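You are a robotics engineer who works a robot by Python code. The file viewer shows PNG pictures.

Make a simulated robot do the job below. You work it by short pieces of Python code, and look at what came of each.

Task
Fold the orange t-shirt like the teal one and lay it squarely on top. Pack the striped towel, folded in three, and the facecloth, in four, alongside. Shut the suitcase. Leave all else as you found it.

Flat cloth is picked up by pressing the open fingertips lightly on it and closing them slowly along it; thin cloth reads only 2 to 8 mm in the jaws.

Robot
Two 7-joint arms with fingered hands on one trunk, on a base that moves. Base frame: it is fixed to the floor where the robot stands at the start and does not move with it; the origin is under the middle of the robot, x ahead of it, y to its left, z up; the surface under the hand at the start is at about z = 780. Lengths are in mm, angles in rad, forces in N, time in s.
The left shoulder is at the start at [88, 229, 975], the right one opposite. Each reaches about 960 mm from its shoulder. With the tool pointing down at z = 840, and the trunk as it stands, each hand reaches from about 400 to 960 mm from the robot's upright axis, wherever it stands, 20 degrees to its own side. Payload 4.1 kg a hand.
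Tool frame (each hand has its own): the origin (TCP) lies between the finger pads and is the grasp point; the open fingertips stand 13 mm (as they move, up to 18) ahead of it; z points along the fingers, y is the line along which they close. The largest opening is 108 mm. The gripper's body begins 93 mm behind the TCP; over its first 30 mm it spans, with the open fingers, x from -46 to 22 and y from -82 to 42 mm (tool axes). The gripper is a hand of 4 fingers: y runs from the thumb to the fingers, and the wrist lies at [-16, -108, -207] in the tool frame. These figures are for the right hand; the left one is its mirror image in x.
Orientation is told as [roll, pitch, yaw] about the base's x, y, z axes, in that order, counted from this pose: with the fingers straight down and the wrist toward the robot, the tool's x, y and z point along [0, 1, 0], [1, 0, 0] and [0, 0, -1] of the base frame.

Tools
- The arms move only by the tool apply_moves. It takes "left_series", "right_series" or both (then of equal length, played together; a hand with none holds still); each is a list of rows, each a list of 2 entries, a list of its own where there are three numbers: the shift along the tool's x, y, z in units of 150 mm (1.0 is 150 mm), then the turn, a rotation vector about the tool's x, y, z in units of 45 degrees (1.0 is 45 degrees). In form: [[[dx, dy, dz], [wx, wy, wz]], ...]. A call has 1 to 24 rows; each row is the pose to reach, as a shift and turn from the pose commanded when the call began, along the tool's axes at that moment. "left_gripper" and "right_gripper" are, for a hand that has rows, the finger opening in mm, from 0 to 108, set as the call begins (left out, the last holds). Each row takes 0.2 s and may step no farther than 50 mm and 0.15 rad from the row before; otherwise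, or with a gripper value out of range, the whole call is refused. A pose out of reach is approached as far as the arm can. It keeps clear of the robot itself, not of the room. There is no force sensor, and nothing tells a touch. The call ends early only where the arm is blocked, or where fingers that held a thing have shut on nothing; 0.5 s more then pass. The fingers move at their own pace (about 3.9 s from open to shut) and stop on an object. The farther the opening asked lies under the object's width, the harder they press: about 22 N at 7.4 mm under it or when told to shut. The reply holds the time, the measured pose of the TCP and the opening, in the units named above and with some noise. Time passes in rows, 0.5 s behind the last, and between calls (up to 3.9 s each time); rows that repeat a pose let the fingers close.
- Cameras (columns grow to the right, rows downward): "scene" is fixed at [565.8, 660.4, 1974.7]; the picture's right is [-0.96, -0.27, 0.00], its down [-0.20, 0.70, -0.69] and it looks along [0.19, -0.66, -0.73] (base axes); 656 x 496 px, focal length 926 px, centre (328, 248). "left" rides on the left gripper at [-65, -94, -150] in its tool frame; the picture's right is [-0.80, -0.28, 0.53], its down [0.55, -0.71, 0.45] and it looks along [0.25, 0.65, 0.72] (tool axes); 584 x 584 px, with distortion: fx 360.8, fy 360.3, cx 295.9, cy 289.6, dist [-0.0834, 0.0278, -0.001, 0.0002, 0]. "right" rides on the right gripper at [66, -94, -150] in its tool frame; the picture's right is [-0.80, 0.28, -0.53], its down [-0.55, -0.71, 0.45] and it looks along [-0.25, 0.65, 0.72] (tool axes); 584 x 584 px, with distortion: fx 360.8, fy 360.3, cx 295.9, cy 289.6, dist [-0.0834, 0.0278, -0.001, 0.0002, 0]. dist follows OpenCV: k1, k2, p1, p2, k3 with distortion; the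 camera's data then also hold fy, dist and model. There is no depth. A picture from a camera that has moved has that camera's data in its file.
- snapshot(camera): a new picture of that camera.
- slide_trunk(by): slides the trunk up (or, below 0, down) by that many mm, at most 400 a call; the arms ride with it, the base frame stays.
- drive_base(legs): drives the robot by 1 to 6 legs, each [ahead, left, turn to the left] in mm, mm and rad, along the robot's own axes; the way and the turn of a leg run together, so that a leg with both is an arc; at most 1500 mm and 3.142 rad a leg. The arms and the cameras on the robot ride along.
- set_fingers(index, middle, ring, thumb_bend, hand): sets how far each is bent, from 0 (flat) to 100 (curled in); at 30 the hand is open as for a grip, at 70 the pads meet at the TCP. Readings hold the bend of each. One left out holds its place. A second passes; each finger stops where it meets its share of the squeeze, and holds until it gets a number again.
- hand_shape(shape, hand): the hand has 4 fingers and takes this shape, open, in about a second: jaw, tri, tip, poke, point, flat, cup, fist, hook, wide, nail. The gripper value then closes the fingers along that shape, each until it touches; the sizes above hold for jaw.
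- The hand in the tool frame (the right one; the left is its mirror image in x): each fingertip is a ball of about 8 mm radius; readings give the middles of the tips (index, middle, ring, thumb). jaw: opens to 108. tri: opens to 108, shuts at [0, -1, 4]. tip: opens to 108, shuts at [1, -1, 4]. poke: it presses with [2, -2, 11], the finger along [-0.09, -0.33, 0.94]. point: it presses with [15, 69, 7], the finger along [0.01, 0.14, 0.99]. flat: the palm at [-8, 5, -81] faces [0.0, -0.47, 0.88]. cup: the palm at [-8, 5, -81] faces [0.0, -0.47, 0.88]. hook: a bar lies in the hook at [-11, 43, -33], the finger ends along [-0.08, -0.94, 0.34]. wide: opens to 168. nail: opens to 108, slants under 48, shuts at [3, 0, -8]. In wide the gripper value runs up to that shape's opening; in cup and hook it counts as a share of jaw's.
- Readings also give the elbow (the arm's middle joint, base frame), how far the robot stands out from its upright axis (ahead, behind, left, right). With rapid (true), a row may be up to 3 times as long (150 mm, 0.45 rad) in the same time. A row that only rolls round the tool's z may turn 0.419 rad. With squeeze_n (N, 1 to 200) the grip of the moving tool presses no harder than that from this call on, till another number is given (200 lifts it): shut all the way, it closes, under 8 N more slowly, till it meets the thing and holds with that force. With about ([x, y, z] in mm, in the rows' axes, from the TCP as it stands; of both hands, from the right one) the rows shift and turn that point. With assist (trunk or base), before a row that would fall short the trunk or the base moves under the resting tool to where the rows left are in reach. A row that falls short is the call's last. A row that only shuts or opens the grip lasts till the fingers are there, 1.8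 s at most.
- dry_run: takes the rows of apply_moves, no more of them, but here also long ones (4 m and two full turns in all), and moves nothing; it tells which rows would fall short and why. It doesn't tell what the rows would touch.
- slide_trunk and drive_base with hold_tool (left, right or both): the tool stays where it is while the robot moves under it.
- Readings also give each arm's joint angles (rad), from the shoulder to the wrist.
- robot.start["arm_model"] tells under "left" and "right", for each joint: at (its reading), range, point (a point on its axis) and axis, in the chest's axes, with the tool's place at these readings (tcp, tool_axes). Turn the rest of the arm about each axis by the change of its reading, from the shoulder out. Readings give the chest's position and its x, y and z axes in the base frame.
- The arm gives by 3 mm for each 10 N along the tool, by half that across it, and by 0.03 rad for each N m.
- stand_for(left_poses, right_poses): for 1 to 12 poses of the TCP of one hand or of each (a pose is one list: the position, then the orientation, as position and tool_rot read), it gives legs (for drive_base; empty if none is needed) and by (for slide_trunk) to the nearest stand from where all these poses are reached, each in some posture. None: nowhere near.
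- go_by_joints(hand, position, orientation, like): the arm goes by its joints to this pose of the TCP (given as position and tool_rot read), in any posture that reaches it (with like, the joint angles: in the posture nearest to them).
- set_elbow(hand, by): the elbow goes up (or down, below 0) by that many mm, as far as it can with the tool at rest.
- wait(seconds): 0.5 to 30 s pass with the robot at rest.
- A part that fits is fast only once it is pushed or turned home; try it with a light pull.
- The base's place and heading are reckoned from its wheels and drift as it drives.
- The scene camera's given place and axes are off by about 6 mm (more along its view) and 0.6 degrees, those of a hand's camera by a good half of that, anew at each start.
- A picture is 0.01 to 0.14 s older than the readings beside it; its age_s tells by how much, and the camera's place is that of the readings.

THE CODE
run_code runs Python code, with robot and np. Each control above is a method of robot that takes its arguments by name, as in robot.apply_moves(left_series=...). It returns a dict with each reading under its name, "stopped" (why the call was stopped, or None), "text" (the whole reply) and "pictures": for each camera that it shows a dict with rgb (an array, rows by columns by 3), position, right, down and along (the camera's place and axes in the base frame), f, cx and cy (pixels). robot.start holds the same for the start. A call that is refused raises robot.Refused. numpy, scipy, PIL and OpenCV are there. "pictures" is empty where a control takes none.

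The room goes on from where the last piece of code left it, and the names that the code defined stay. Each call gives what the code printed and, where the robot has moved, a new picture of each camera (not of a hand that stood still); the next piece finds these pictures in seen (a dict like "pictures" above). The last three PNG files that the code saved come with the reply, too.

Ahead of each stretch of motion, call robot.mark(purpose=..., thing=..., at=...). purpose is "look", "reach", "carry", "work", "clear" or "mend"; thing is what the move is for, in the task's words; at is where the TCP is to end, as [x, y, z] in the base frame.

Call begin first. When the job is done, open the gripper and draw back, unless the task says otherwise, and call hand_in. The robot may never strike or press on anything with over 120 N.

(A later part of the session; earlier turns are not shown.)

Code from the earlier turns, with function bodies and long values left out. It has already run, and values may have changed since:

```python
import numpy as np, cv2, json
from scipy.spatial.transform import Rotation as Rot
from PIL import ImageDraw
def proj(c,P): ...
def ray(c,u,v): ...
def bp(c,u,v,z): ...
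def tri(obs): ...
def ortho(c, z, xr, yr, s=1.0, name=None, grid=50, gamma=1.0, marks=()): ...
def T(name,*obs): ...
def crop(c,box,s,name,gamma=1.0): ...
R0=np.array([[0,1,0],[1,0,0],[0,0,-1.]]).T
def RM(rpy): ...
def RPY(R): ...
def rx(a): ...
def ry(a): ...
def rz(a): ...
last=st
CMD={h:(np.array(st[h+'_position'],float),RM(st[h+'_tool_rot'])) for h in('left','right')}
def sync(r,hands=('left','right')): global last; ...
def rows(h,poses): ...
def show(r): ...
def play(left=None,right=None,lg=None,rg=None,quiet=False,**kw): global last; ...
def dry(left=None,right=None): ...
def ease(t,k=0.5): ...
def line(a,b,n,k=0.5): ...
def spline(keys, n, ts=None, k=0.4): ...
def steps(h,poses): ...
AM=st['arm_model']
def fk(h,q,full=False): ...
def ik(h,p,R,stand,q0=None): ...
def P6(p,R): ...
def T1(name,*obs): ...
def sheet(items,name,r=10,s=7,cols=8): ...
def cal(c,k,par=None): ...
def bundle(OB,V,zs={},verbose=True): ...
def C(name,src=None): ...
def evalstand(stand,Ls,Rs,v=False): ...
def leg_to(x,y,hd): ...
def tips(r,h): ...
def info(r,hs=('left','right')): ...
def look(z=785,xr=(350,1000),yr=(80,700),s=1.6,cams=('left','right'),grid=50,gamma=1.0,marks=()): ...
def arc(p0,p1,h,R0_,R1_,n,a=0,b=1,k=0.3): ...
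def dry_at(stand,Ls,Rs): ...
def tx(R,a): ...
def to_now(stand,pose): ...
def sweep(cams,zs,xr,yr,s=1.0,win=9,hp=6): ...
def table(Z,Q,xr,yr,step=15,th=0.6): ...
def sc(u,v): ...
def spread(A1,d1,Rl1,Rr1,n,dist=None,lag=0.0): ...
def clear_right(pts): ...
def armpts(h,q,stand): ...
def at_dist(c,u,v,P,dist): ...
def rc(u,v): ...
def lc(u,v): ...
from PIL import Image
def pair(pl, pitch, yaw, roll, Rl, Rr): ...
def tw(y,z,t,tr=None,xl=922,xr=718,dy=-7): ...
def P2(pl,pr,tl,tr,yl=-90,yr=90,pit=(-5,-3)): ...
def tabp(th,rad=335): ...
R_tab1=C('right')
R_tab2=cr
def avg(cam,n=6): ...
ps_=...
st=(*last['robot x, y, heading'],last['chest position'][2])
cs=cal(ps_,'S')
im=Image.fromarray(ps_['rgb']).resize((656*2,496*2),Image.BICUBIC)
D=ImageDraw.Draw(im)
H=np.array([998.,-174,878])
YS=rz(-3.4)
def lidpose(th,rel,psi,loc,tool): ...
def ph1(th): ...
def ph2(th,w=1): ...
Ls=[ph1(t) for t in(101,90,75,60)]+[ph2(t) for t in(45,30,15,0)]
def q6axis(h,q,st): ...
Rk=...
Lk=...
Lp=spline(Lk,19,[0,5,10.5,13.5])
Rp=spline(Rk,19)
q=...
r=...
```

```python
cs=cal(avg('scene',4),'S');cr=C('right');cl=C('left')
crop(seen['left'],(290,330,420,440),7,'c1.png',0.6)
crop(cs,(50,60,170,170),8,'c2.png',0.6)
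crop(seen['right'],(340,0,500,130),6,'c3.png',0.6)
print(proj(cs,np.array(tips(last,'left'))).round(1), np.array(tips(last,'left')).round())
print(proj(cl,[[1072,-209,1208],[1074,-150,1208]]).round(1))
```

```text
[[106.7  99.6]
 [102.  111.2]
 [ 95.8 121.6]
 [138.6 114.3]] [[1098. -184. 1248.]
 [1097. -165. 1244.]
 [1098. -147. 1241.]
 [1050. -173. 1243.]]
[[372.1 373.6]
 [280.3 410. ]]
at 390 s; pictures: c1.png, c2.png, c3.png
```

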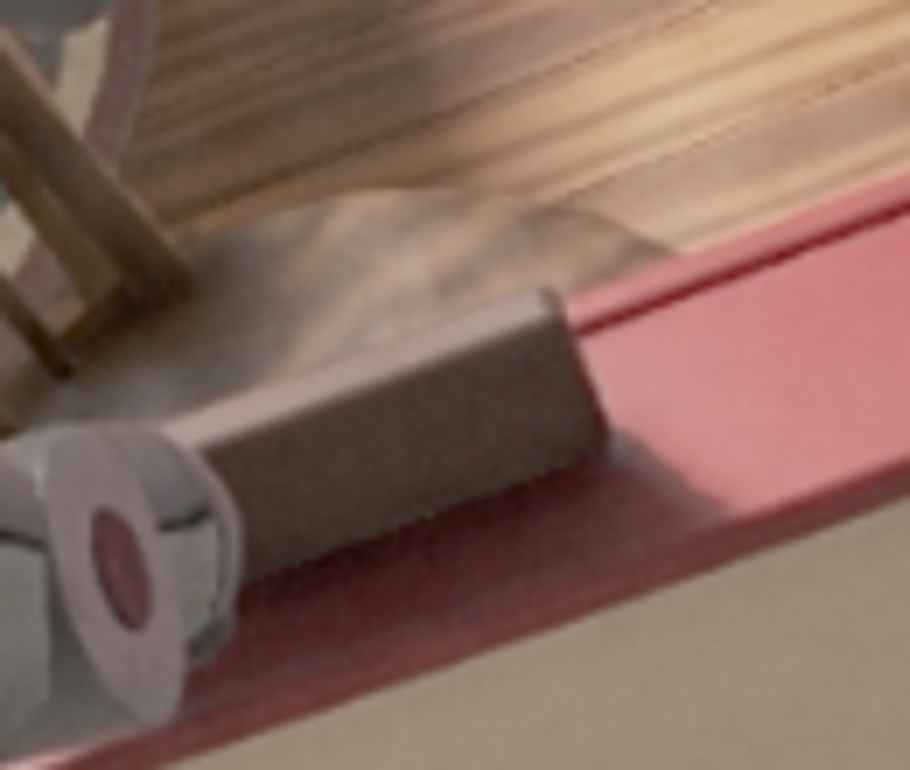

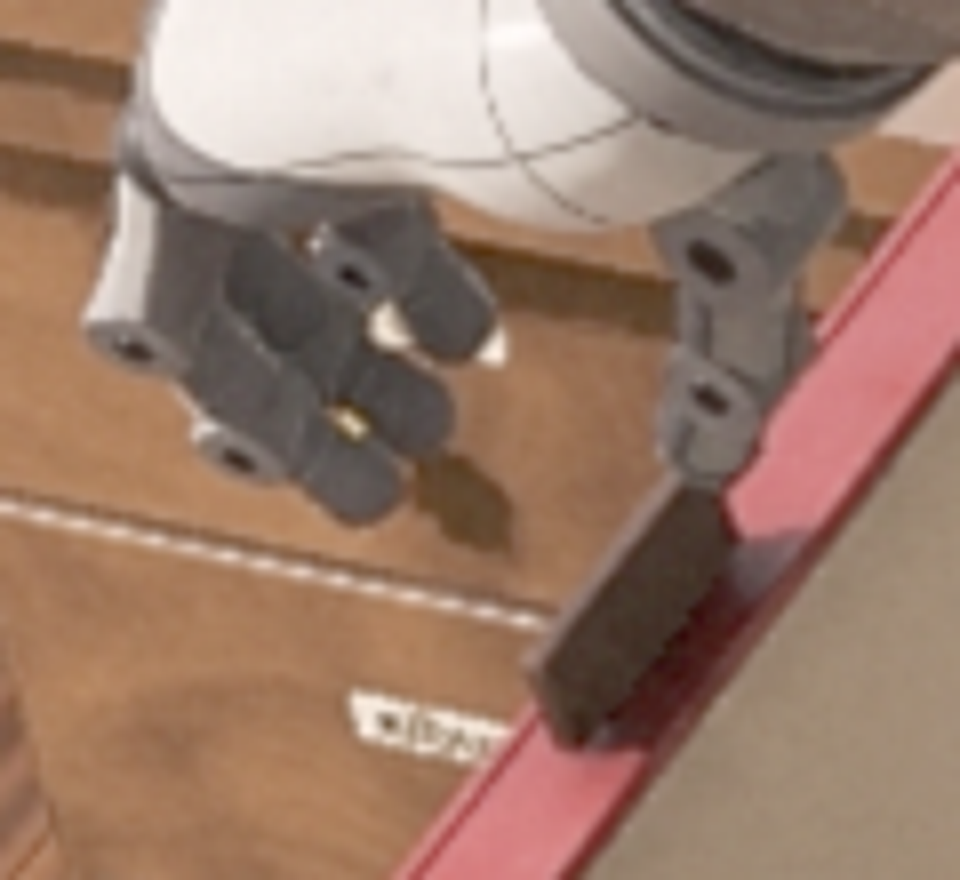

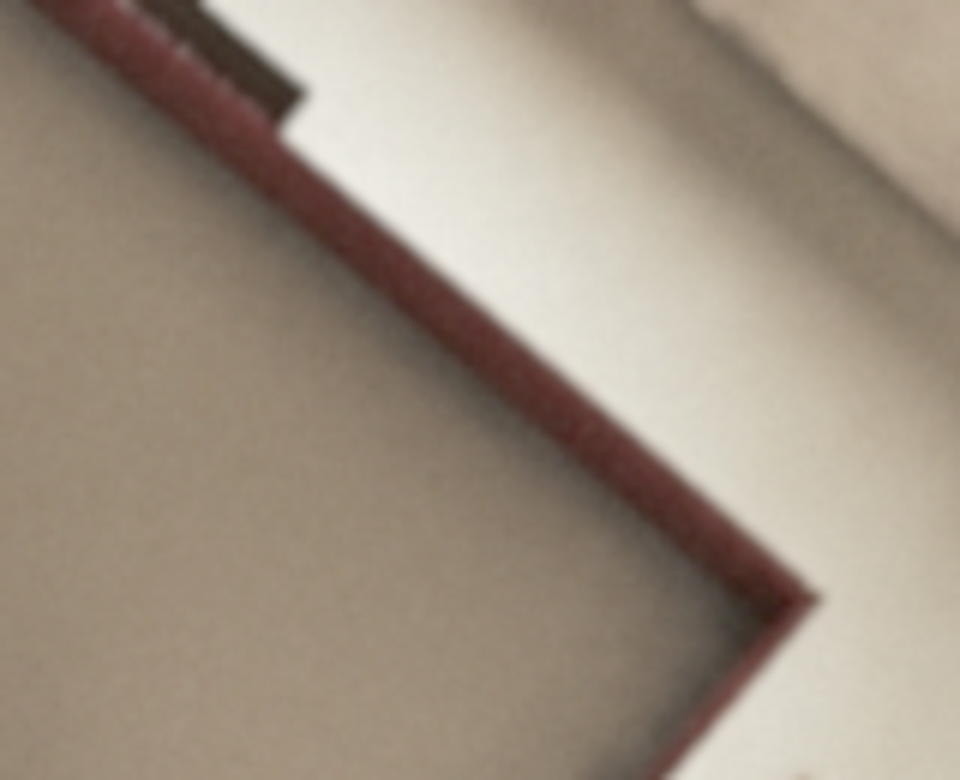

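```python
tt=T1('tab top right front',(cl,369.7,374.3),(cs,138.3,117.5),(cr,391.2,15.6),(R_tab2,324,180))
tb=T1('tab base right front',(cl,376.8,393.5),(cs,142.6,127.3))
lc=T1('lid left rim corner',(cl,28,529),(cs,49.5,265),(R_tab2,135,49))
rc=T1('lid right rim corner',(cs,212,46.5),(cr,477,100))
hl=T1('hinge left',(cs,136,428),(cr,160,78))
Q=YS@ry(11)
for n,p_ in(('tt',tt),('tb',tb),('lc',lc),('rc',rc),('hl',hl)): print(n,(Q.T@(p_-H)).round(1))
# rim edge near the tab from the left camera: intersect with plane radial=317
def on_plane(c,u,v,ax,val):
    d=Q.T@ray(c,u,v); o=Q.T@(c['position']-H); return (o+d*(val-o[ax])/d[ax]).round(1)
for rad in(314,317,320):
    print(rad,'rim',on_plane(cl,395,404,2,rad),'tab base',on_plane(cl,376.8,393.5,2,rad),'back edge',on_plane(cl,400,363.5,2,rad))
print('front wall: handle',T1('h1',(cr,167,217),(cs,424,356)))
print('front rim',bp(cr,215,200,878).round(),bp(cr,100,100,878).round(),bp(cr,300,275,878).round())
```

```text
tab top right front [1072. -208. 1208.] [0.8 1.2 0.8 0.9]
tab base right front [1067. -207. 1191.] [0.1 0.1]
lid left rim corner [1071.   54. 1191.] [1.3 0.9 1. ]
lid right rim corner [1046. -413. 1190.] [0.6 0.6]
hinge left [1013.   57.  881.] [3.2 3.2]
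tt [ 11.5 -29.8 338. ]
tb [ 10.1 -28.8 321.2]
lc [ -1.  232.2 318.5]
rc [   1.1 -236.   317.6]
hl [  0.7 231.2   2.9]
314 rim [  3.5 -36.7 314. ] tab base [ 15.3 -28.8 314. ] back edge [ 31.2 -50.5 314. ]
317 rim [  1.5 -36.5 317. ] tab base [ 13.1 -28.8 317. ] back edge [ 28.8 -50.1 317. ]
320 rim [ -0.5 -36.4 320. ] tab base [ 10.9 -28.8 320. ] back edge [ 26.3 -49.8 320. ]
h1 [ 659. -213.  832.] [7. 7.]
front wall: handle [ 659.27071489 -213.27791847  832.09401247]
front rim [ 669. -246.  878.] [687. -91. 878.] [ 655. -352.  878.]
at 390 s; pictures: none, as the robot has not moved
```

```python
def ph1(th):
    s=(101-th)/41; return lidpose(th,-16+21*s,15+5*s,(13.5,0,330.5),(0,0,3.5))
g=ph1(101)
Lp=spline([CMD['left'],lidpose(101,-16,15,(13.5,0,350),(0,0,3.5)),g],6)
r=play(Lp,None,lg=26); info(r,['left'])
r=play([g]*5,None,lg=0,squeeze_n=10); info(r,['left'])
for t in np.array(tips(r,'left')): print((Q.T@(t-H)).round(1))
```

```text
t 391.6 stopped: None base [176.2, 118.6, -0.549] chest [179.1, 115.0, 1280.3]
  left [1073.5, -178.4, 1203.1] [-0.255, -0.079, 0.007] w 24.4 err [-0.4 -0.8 -0.1] elbow [739.0, 149.0, 1296.0] q [1.45, 0.58, -0.97, 0.94, 0.79, -1.27, 1.27]
  right [500.0, -365.6, 889.8] [0.002, -0.456, 0.206] w 29.9 err [ 0.  -0.6 -0.2] elbow [2.0, -462.0, 1137.0] q [0.25, 1.22, -0.94, 1.92, -0.58, -0.02, 1.54]
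left tips [[1093.8, -187.6, 1202.2], [1094.5, -169.4, 1197.7], [1094.5, -151.6, 1196.3], [1051.9, -179.0, 1198.3]] bend [60.0, 60.0, 60.0, 61.0]
t 393.8 stopped: None base [176.2, 118.6, -0.549] chest [178.7, 115.2, 1280.4]
  left [1072.9, -178.2, 1203.8] [-0.257, -0.073, 0.011] w 2.9 err [-1.  -0.6  0.6] elbow [739.0, 147.1, 1297.0] q [1.45, 0.58, -0.96, 0.93, 0.8, -1.28, 1.26]
  right [499.8, -365.6, 889.9] [0.002, -0.456, 0.206] w 29.9 err [-0.2 -0.6 -0.1] elbow [2.0, -462.0, 1137.0] q [0.25, 1.22, -0.94, 1.92, -0.58, -0.02, 1.54]
left tips [[1080.3, -189.2, 1201.8], [1082.1, -169.8, 1197.3], [1082.7, -152.1, 1196.3], [1058.5, -179.7, 1198.9]] bend [68.0, 69.0, 68.0, 66.0]
[ 19.7 -10.3 333.7]
[ 21.2   9.2 329.4]
[ 21.   26.9 328.3]
[ -1.6  -2.1 326.6]
at 394 s; pictures: scene, left
```

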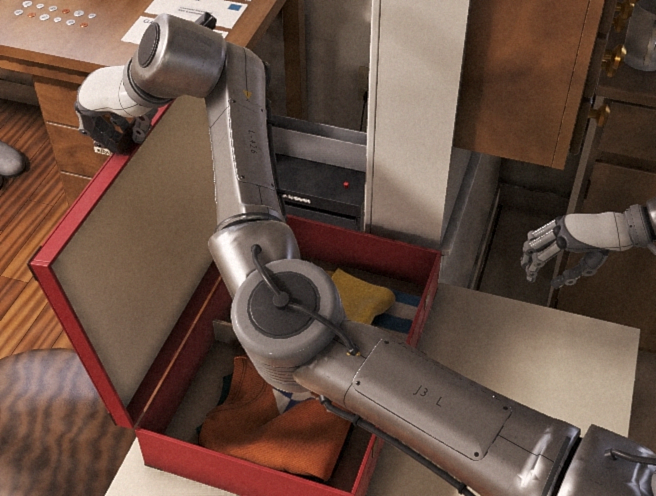

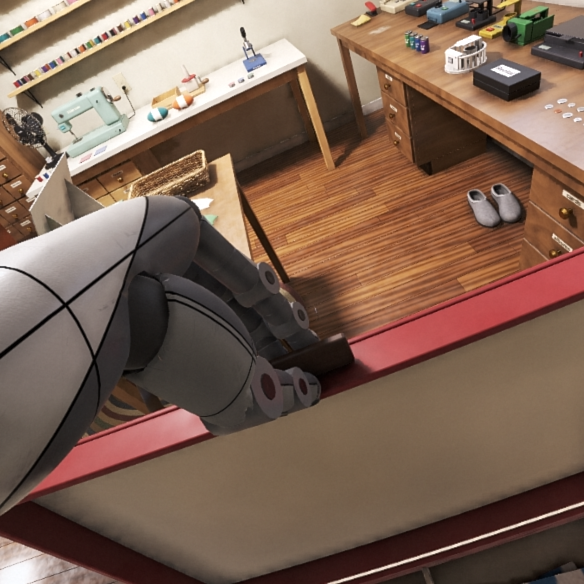

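```python
robot.mark(purpose='work',thing='suitcase lid',at=[678,-163,903])
def ph1(th):
    s=(101-th)/41; return lidpose(th,-16+21*s,15+5*s,(12.5,0,330.5-1.0*s),(0,0,3.5))
ths=[101-23*ease(i/8,0.4) for i in range(1,9)]
Lp=[ph1(t) for t in ths]; print(steps('left',Lp))
r=play(Lp,None); info(r,['left'])
Q=YS@ry(ths[-1]-90)
for t in np.array(tips(r,'left')): print((Q.T@(t-H)).round(1))
```

```text
(np.float64(20.2), 0.033)
t 395.9 stopped: None base [176.2, 118.6, -0.549] chest [177.9, 115.0, 1281.5]
  left [938.2, -170.3, 1206.5] [-0.312, -0.286, -0.035] w 1.7 err [-2.6 -0.8 -0. ] elbow [755.0, 239.0, 1248.0] q [1.25, 0.76, -0.97, 1.73, 0.5, -1.52, 1.66]
  right [499.8, -365.9, 890.0] [0.003, -0.456, 0.206] w 29.9 err [-0.2 -0.9  0. ] elbow [2.0, -462.0, 1137.0] q [0.25, 1.22, -0.94, 1.92, -0.58, -0.02, 1.54]
left tips [[943.9, -179.8, 1205.8], [946.1, -162.8, 1202.2], [949.0, -145.0, 1201.9], [927.1, -170.7, 1200.0]] bend [70.0, 70.0, 70.0, 67.0]
[ 15.7  -9.  331.8]
[ 16.1   8.1 328. ]
[ 17.8  26.  327.3]
[ -2.5  -0.9 329.7]
at 396 s; pictures: scene, left
```

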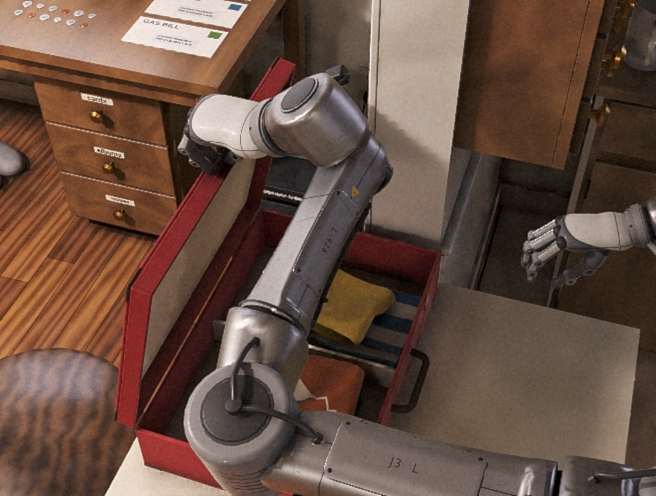

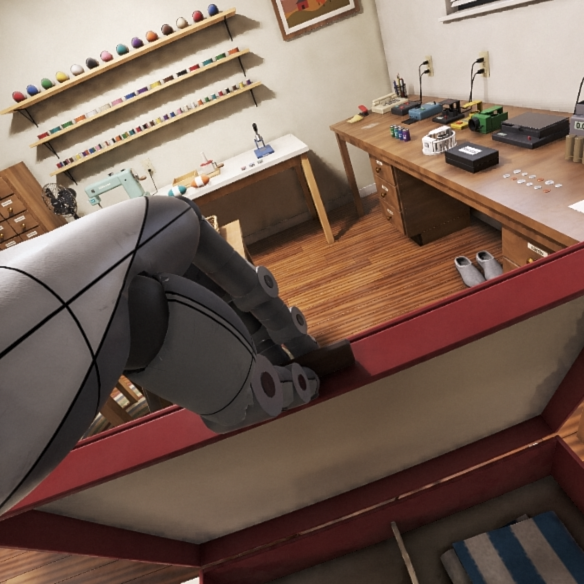

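```python
def ph1b(th):
    s=(101-th)/41; return lidpose(th,-16+21*s,15+5*s,(12.5,0,330.5-1.2*s),(0,0,3.5))
ths=np.linspace(78,52,8)[1:]
Lp=[ph1b(t) for t in [76.3,73,69,64.7,60.4,56.3,53]]
def ph2(th,w):
    s=(53-th)/53; return lidpose(th,8.6+26.4*s,20.9+14*s,(1.5,0,330-2*min(1,3*s)),(1.8*w,-11-14.5*w,3.5-0.5*w))
n=14; Lp2=[ph2(53-46*ease(i/n,0.4),min(1,i/6.5)) for i in range(1,n+1)]
print(steps('left',Lp+Lp2)); r=dry(Lp+Lp2,None)
if 'short' not in r['text']:
    r=play(Lp,None); info(r,['left'])
    Q=YS@ry(53-90); loc=[(Q.T@(t-H)).round(1) for t in np.array(tips(r,'left'))]; print(loc)
    p=robot.snapshot(camera='left')['pictures']['left']; crop(p,(220,280,420,460),4,'c1.png',0.6)
```

```text
(np.float64(24.8), 0.046)
every row is in reach
left fingertips at the last pose, as now bent (base frame): [[684.0, -173.0, 942.0], [694.0, -159.0, 943.0], [703.0, -143.0, 946.0], [679.0, -161.0, 930.0]]
t 397.8 stopped: None base [176.2, 118.6, -0.549] chest [177.0, 115.2, 1280.4]
  left [806.1, -161.5, 1151.7] [-0.32, -0.511, -0.119] w 0.9 err [-2.7  0.   0.5] elbow [743.0, 252.0, 1185.0] q [1.09, 0.73, -1.15, 2.12, 0.09, -1.73, 1.83]
  right [499.6, -365.8, 890.2] [0.002, -0.456, 0.206] w 29.9 err [-0.4 -0.8  0.2] elbow [3.0, -462.0, 1137.0] q [0.25, 1.22, -0.94, 1.92, -0.57, -0.02, 1.54]
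left tips [[810.8, -171.6, 1154.1], [816.7, -155.1, 1149.5], [819.3, -136.4, 1150.7], [796.7, -161.2, 1142.9]] bend [70.0, 70.0, 71.0, 68.0]
[array([ 16.8,  -8.7, 333.1]), array([ 18. ,   8.1, 326.4]), array([ 19.9,  26.9, 326.5]), array([ -1.7,   0.8, 332.9])]
at 398 s; pictures: scene, left, c1.png
```

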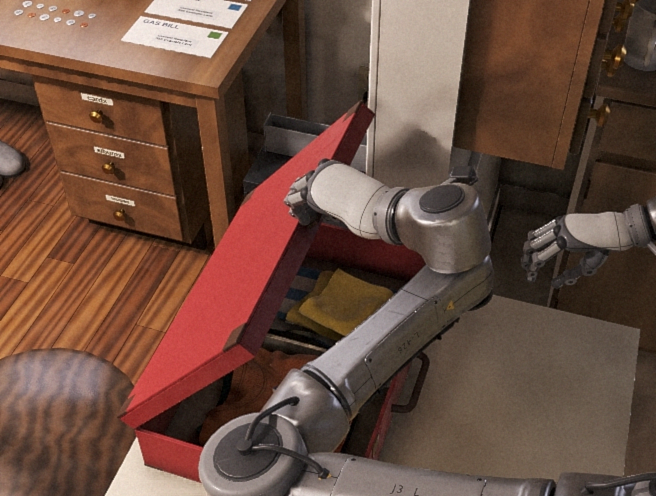

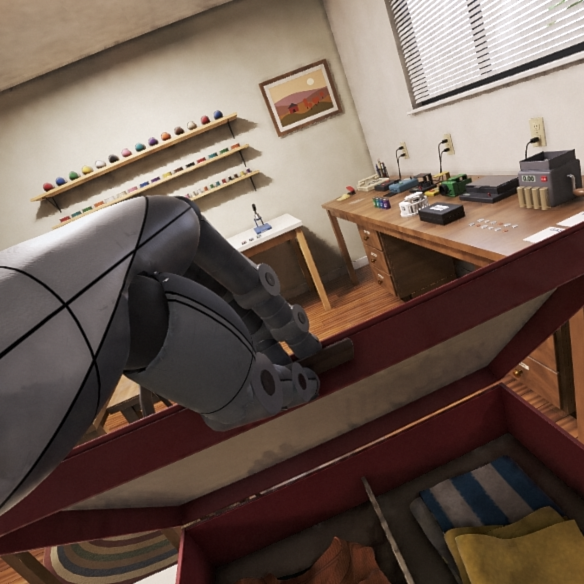

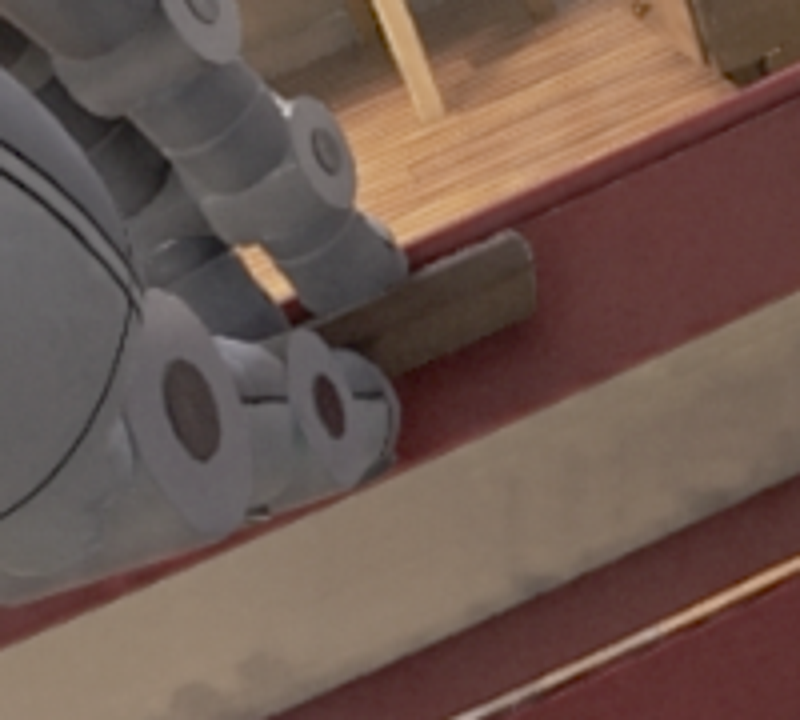

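```python
st=(*last['robot x, y, heading'],last['chest position'][2])
def pz(th,rel,psi,rad,w,nrm=0.5): return lidpose(th,rel,psi,(nrm,0,rad),(0.04*w,-(max(w,5)/2+8),3))
def clr(th,pose,w):
    Q=YS@ry(th-90); out=[]
    for t in[(-9,w/2+8,4.5),(10,w/2+8,4.5),(28,w/2+8,0.5)]:
        l=Q.T@(pose[0]+pose[1]@np.array(t)-H)
        out.append(np.hypot(max(l[0]-28,0),max(l[2]-318.5,0))-8)
    return round(min(out),1)
A=[(50.5,6.5,20,332,4),(47.5,3.5,19,331.5,4),(44.5,1,18,331.5,4)]
B=[(42.5,-0.5,17,331.5,9),(40.3,-1,17,331.5,15),(38,-1,17,331.5,20),(35.7,0,18,331,26),(33.3,1.5,20,330.5,32),(30.5,4,22,329.5,38),(27.5,7,24,329,44),(24,10.5,26,328.5,44),(20.5,14,28,328.5,44),(17,17.5,30,328.5,44),(13.5,21,31,328.5,44),(10.5,24,32,328.5,44),(8,26.5,33,328.5,44),(6.5,28,33,328.5,44)]
Cc=[(4,30.5,34,328.5,44),(2,32.5,34,328.5,44),(0,34.5,34,328.5,44)]
q=last['left_joint angles']
for a in A+B+Cc:
    P=pz(*a); e,q,pts=ik('left',*P,st,q); print(a,P[0].round(),clr(a[0],P,a[4]),round(e,1),q.round(2),pts[5].round())
LA=[pz(*a) for a in A];LB=[pz(*a) for a in B];LC=[pz(*a) for a in Cc]
print(steps('left',LA+LB+LC)); r=dry(LA+LB+LC,None)
```

```text
(50.5, 6.5, 20, 332, 4) [ 795. -161. 1143.] -3.9 0.0 [ 1.08  0.7  -1.21  2.11 -0.02 -1.75  1.86] [ 609.  -61. 1243.]
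(47.5, 3.5, 19, 331.5, 4) [ 781. -161. 1132.] -2.9 0.0 [ 1.07  0.66 -1.3   2.1  -0.16 -1.82  1.88] [ 584.  -64. 1212.]
(44.5, 1, 18, 331.5, 4) [ 768. -160. 1120.] -1.6 0.0 [ 1.07  0.63 -1.39  2.07 -0.29 -1.88  1.9 ] [ 562.  -67. 1181.]
(42.5, -0.5, 17, 331.5, 9) [ 761. -159. 1114.] -0.5 0.0 [ 1.06  0.6  -1.44  2.05 -0.37 -1.92  1.91] [ 549.  -71. 1162.]
(40.3, -1, 17, 331.5, 15) [ 753. -159. 1107.] 0.6 0.0 [ 1.06  0.58 -1.48  2.03 -0.43 -1.94  1.92] [ 540.  -71. 1145.]
(38, -1, 17, 331.5, 20) [ 746. -159. 1099.] 3.7 0.0 [ 1.05  0.57 -1.52  2.01 -0.48 -1.95  1.93] [ 531.  -70. 1128.]
(35.7, 0, 18, 331, 26) [ 740. -159. 1090.] 7.9 0.0 [ 1.04  0.56 -1.55  2.   -0.52 -1.95  1.94] [ 526.  -66. 1114.]
(33.3, 1.5, 20, 330.5, 32) [ 733. -159. 1081.] 12.9 0.0 [ 1.03  0.57 -1.58  2.   -0.57 -1.93  1.97] [ 523.  -59. 1101.]
(30.5, 4, 22, 329.5, 38) [ 727. -159. 1070.] 18.4 0.0 [ 1.01  0.58 -1.61  1.99 -0.6  -1.9   2.  ] [ 520.  -51. 1087.]
(27.5, 7, 24, 329, 44) [ 721. -159. 1057.] 23.9 0.0 [ 1.    0.58 -1.64  1.99 -0.63 -1.86  2.03] [ 518.  -43. 1073.]
(24, 10.5, 26, 328.5, 44) [ 712. -160. 1039.] 23.2 0.0 [ 0.99  0.58 -1.68  1.97 -0.67 -1.83  2.05] [ 514.  -35. 1055.]
(20.5, 14, 28, 328.5, 44) [ 704. -160. 1020.] 22.4 0.0 [ 0.97  0.59 -1.72  1.95 -0.7  -1.79  2.08] [ 512.  -28. 1036.]
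(17, 17.5, 30, 328.5, 44) [ 697. -161. 1001.] 21.3 0.0 [ 0.96  0.59 -1.75  1.93 -0.73 -1.76  2.1 ] [ 511.  -20. 1018.]
(13.5, 21, 31, 328.5, 44) [ 691. -161.  982.] 20.0 0.0 [ 0.95  0.58 -1.78  1.89 -0.75 -1.73  2.11] [ 508.  -17. 1000.]
(10.5, 24, 32, 328.5, 44) [ 687. -162.  965.] 18.7 0.0 [ 0.94  0.57 -1.81  1.86 -0.77 -1.71  2.13] [507. -14. 985.]
(8, 26.5, 33, 328.5, 44) [ 685. -163.  951.] 17.5 0.0 [ 0.94  0.56 -1.83  1.84 -0.78 -1.69  2.14] [508. -11. 973.]
(6.5, 28, 33, 328.5, 44) [ 683. -163.  942.] 16.8 0.0 [ 0.93  0.55 -1.84  1.82 -0.78 -1.69  2.14] [507. -11. 965.]
(4, 30.5, 34, 328.5, 44) [ 682. -164.  928.] 15.4 0.0 [ 0.92  0.55 -1.86  1.79 -0.79 -1.66  2.14] [508.  -9. 953.]
(2, 32.5, 34, 328.5, 44) [ 681. -164.  917.] 14.3 0.0 [ 0.92  0.54 -1.87  1.76 -0.79 -1.66  2.14] [507. -10. 943.]
(0, 34.5, 34, 328.5, 44) [ 681. -165.  905.] 13.1 0.0 [ 0.91  0.52 -1.89  1.73 -0.79 -1.65  2.14] [506. -11. 933.]
(np.float64(20.2), 0.105)
every row is in reach
left fingertips at the last pose, as now bent (base frame): [[681.0, -177.0, 906.0], [692.0, -162.0, 908.0], [699.0, -145.0, 912.0], [677.0, -162.0, 893.0]]
at 398 s; pictures: scene
```

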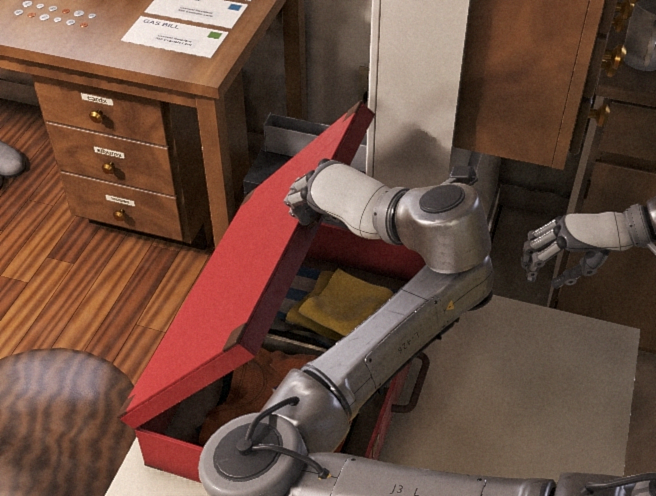

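```python
A=[(50.5,6.5,20,333.5,4),(47.5,3.5,19,333.3,4),(44.5,1,18,333,4)]
B[0]=(42.5,-0.5,17,332.5,9);B[1]=(40.3,-1,17,332,15)
LA=[pz(*a) for a in A];LB=[pz(*a) for a in B]
r=play(LA,None,quiet=True)
r=play(LB,None,lg=44); info(r,['left'])
Q=YS@ry(6.5-90); print([(Q.T@(t-H)).round(1) for t in np.array(tips(r,'left'))])
p=robot.snapshot(camera='right')['pictures']['right']; crop(p,(0,0,330,330),2.8,'c1.png',0.7)
```

```text
t 402.2 stopped: None base [176.2, 118.6, -0.549] chest [177.7, 115.5, 1280.5]
  left [682.6, -163.3, 940.8] [-0.11, -0.984, -0.539] w 45.2 err [-0.9 -0.3 -1.6] elbow [666.0, 272.0, 1040.0] q [0.74, 0.56, -1.62, 1.81, -0.93, -1.54, 1.99]
  right [500.2, -365.8, 889.9] [0.002, -0.456, 0.206] w 29.9 err [ 0.2 -0.8 -0.1] elbow [3.0, -462.0, 1137.0] q [0.25, 1.22, -0.94, 1.92, -0.57, -0.02, 1.54]
left tips [[695.0, -181.4, 963.0], [704.9, -164.8, 962.4], [713.3, -150.3, 965.0], [671.5, -152.9, 912.0]] bend [53.0, 54.0, 53.0, 52.0]
[array([ 50.3, -25.4, 309.7]), array([ 50.7,  -8.2, 300.8]), array([ 54.1,   6.8, 293.6]), array([ -3.3,   1.7, 328.9])]
at 402 s; pictures: scene, left, c1.png
```

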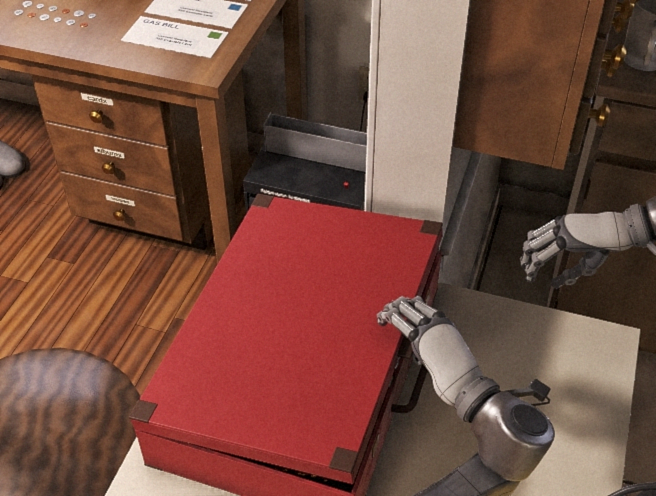

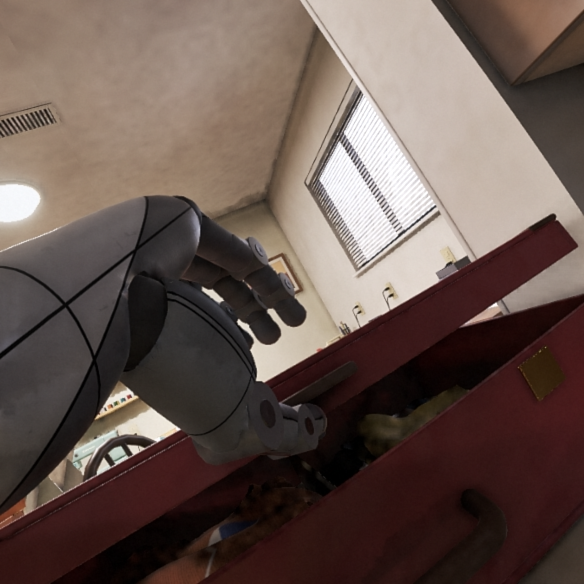

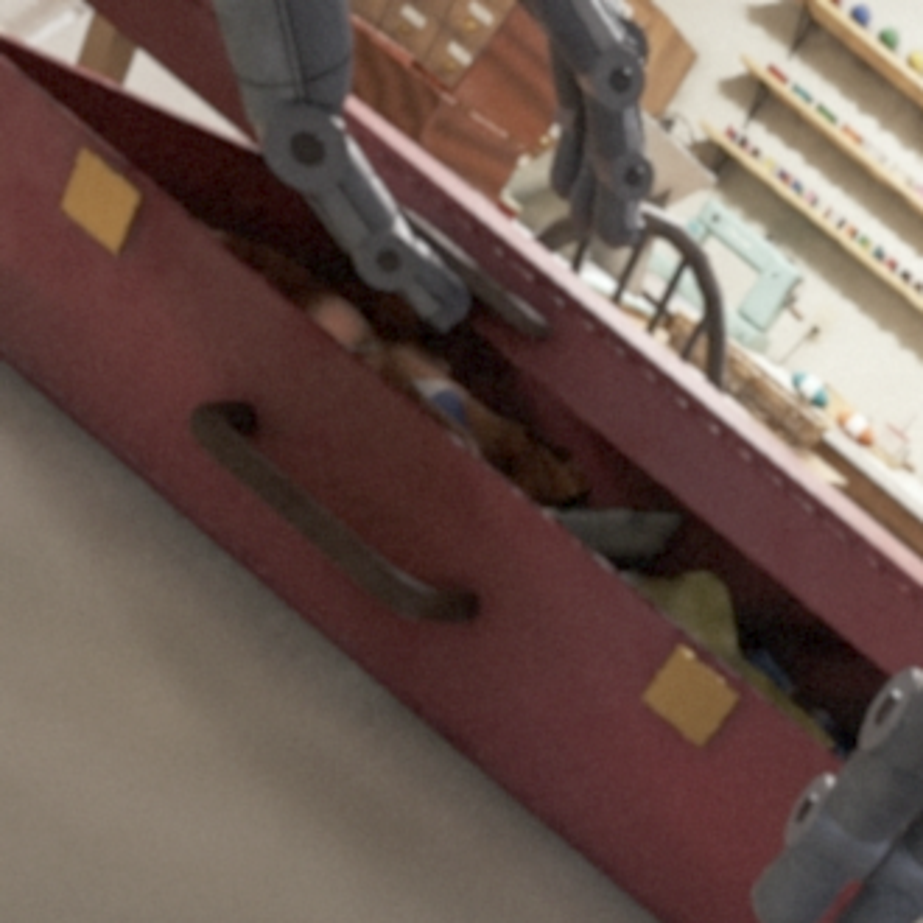

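```python
Cc=[(5.3,29.2,33,329.5,44),(3.6,31,33.5,330.5,44),(2,32.6,34,331.5,44),(0.6,34,34,332,44),(-0.4,35,34,332.5,44),(-0.8,35.4,34,333,44)]
LC=[pz(*a) for a in Cc]
r=play(LC,None); info(r,['left'])
p=avg('right',3); crop(p,(0,0,330,330),2.8,'c1.png',0.7)
```

```text
t 404.3 stopped: None base [176.2, 118.6, -0.549] chest [177.6, 115.7, 1280.6]
  left [676.2, -164.8, 899.5] [0.014, -0.963, -0.662] w 44.1 err [ 0.2 -0.1 -0.7] elbow [657.0, 267.0, 1030.0] q [0.72, 0.53, -1.67, 1.72, -0.94, -1.51, 2.0]
  right [500.1, -365.6, 890.0] [0.002, -0.456, 0.206] w 29.9 err [ 0.1 -0.6  0. ] elbow [3.0, -462.0, 1137.0] q [0.25, 1.22, -0.94, 1.92, -0.57, -0.02, 1.54]
left tips [[687.7, -184.7, 920.6], [698.0, -168.3, 921.4], [706.6, -154.1, 925.2], [666.3, -153.5, 874.4]] bend [53.0, 54.0, 53.0, 53.0]
at 404 s; pictures: scene, left, c1.png
```

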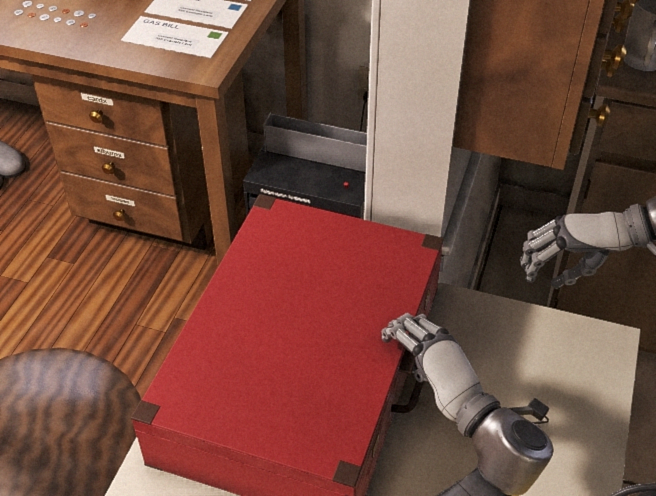

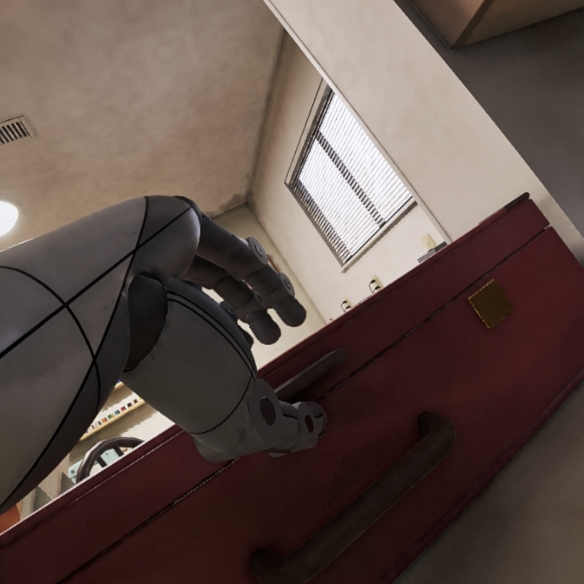

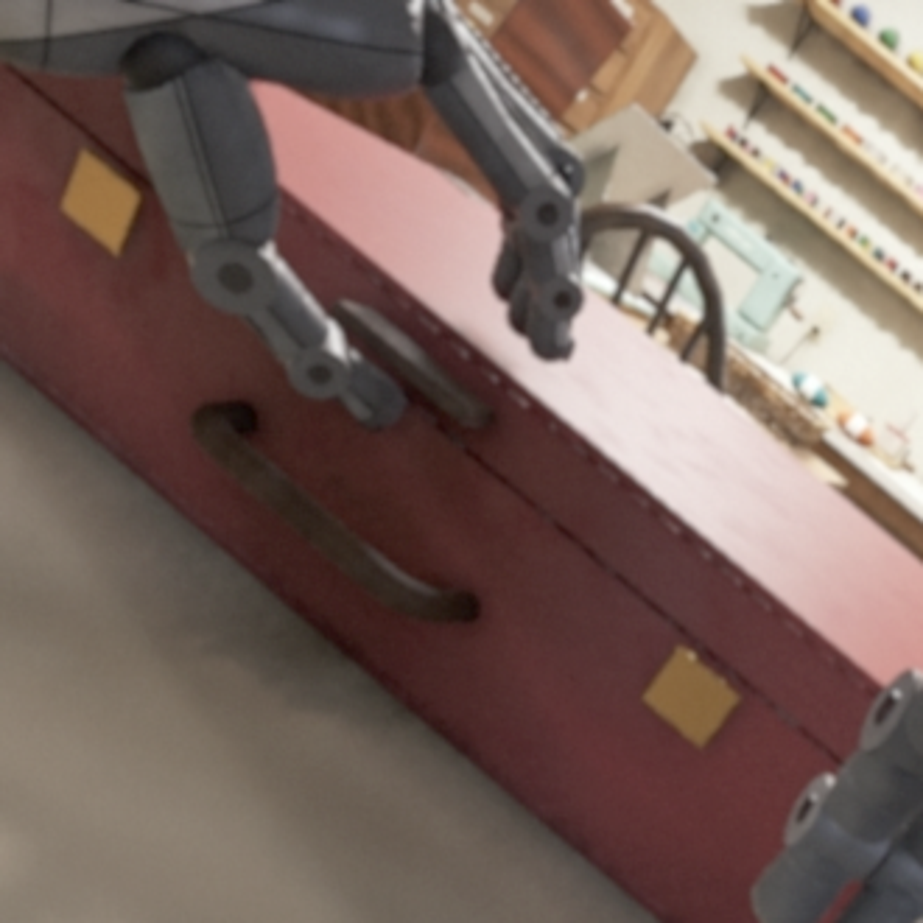

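```python
pl_=avg('left',4); ps_=avg('scene',6)
crop(pl_,(420,170,584,340),5.5,'c1.png',0.5)
crop(ps_,(110,380,400,496),3.4,'c2.png',0.6)
cl=cal(pl_,'L')
# seam width on the front wall: sample the picture on the wall plane
ys=np.arange(-60,-400,-0.5); zs=np.arange(925,830,-0.25)
Yg,Zg=np.meshgrid(ys,zs); Xg=678+(Yg+155)*np.tan(np.radians(3.0))
uv=proj(cl,np.stack([Xg,Yg,Zg],-1)).astype(np.float32)
im=cv2.remap(pl_['rgb'],uv[...,0],uv[...,1],cv2.INTER_CUBIC); im=(255*(im/255.)**0.5).astype(np.uint8)
Image.fromarray(im).resize((1360,380)).save('c3.png')
col=im[:,int((-60+215)/0.5):int((-60+225)/0.5),0].mean(1); i=np.argmin(col[140:240])+140
print(zs[i],col[i-10:i+11].round())
```

```text
876.0 [115. 115. 114. 113. 112. 110. 108. 103.  95.  84.  78.  80.  87.  92.
  93.  95.  99. 104. 108. 109. 110.]
at 404 s; pictures: c1.png, c2.png, c3.png
```

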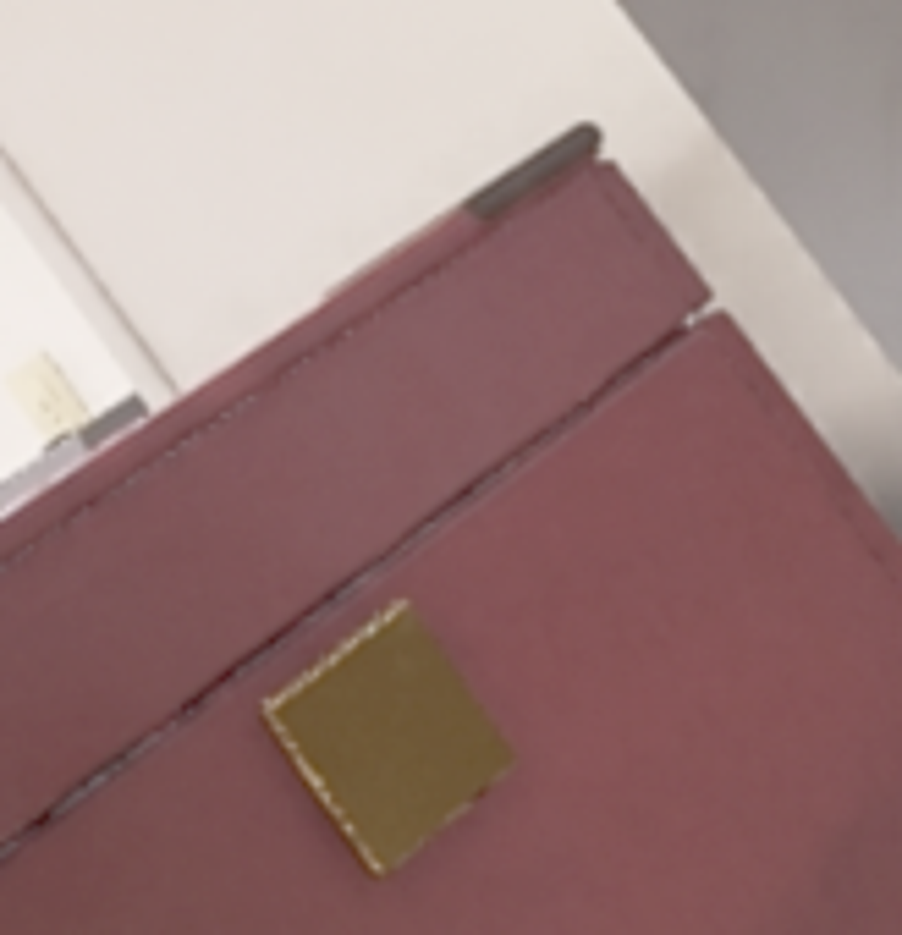

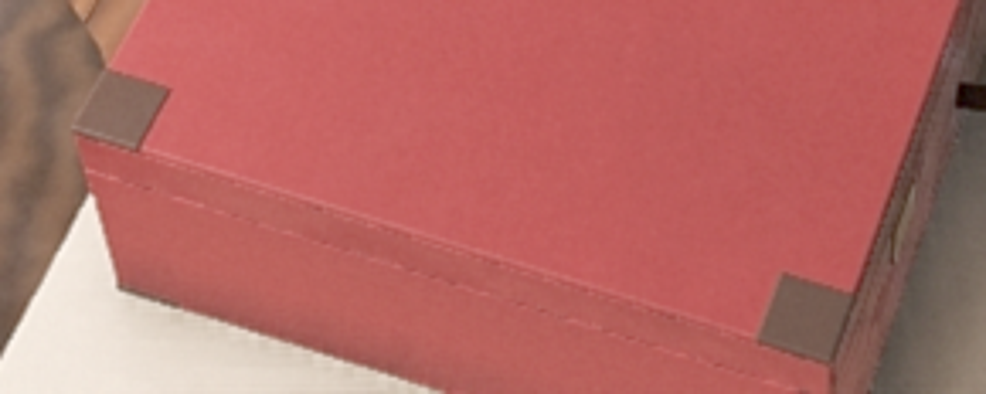

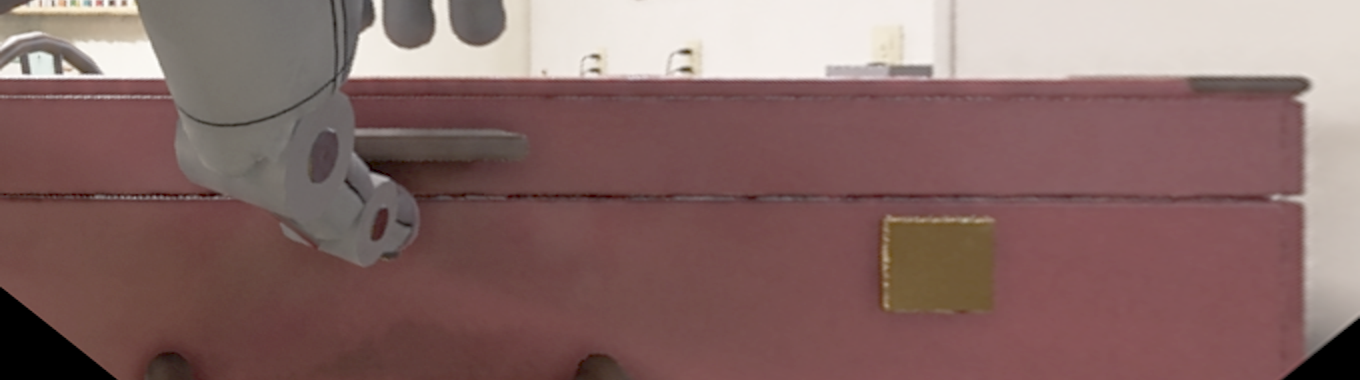

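```python
robot.mark(purpose='clear',thing='suitcase',at=[560,-90,965])
a=CMD['left']
Lk=[a,(a[0]+[-32,8,3],a[1]),(np.array([560,-90,965.]),rz(-40)@ry(-42)@R0)]
Lp=spline(Lk,9,[0,1.4,4]); print(steps('left',Lp)); r=dry(Lp,None)
if 'short' not in r['text']:
    r=play(Lp,None,lg=64)
    cs=cal(avg('scene',3),'S')
    print('bottom BL now/at first',bp(cs,145,464,780).round(),bp(cs,152,464,780).round())
```

```text
(np.float64(26.0), 0.049)
every row is in reach
left fingertips at the last pose, as now bent (base frame): [[574.0, -114.0, 981.0], [585.0, -98.0, 981.0], [595.0, -84.0, 985.0], [546.0, -75.0, 942.0]]
t 406.7 stopped: None base [176.2, 118.6, -0.549] chest [177.4, 115.8, 1280.8]
  left [560.0, -90.5, 964.3] [0.0, -0.735, -0.698] w 61.8 err [ 0.  -0.5 -0.7] elbow [631.0, 302.0, 1005.0] q [0.6, 0.56, -1.68, 2.25, -0.87, -1.73, 1.58]
  right [500.3, -365.9, 889.7] [0.003, -0.456, 0.206] w 29.9 err [ 0.3 -0.9 -0.3] elbow [4.0, -462.0, 1137.0] q [0.25, 1.22, -0.94, 1.92, -0.57, -0.02, 1.54]
bottom BL now/at first [1014.   58.  780.] [1004.   55.  780.]
at 407 s; pictures: scene, left
```

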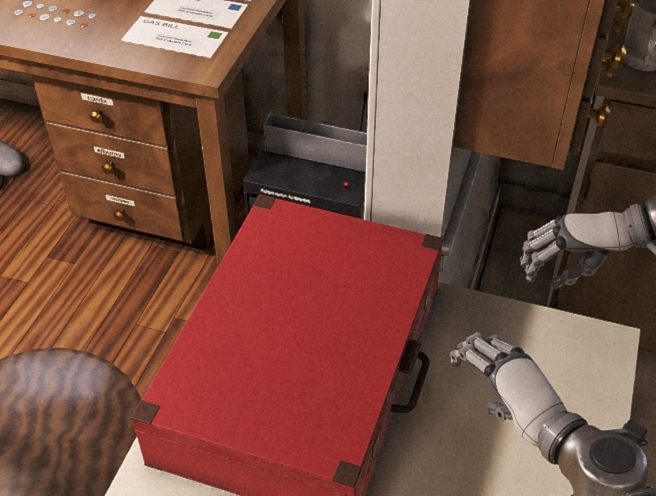

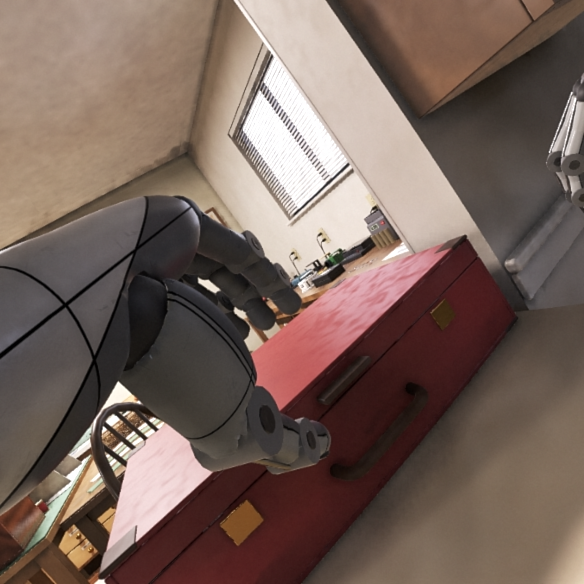

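Request:
hand_in()

```text
Handed in.
```

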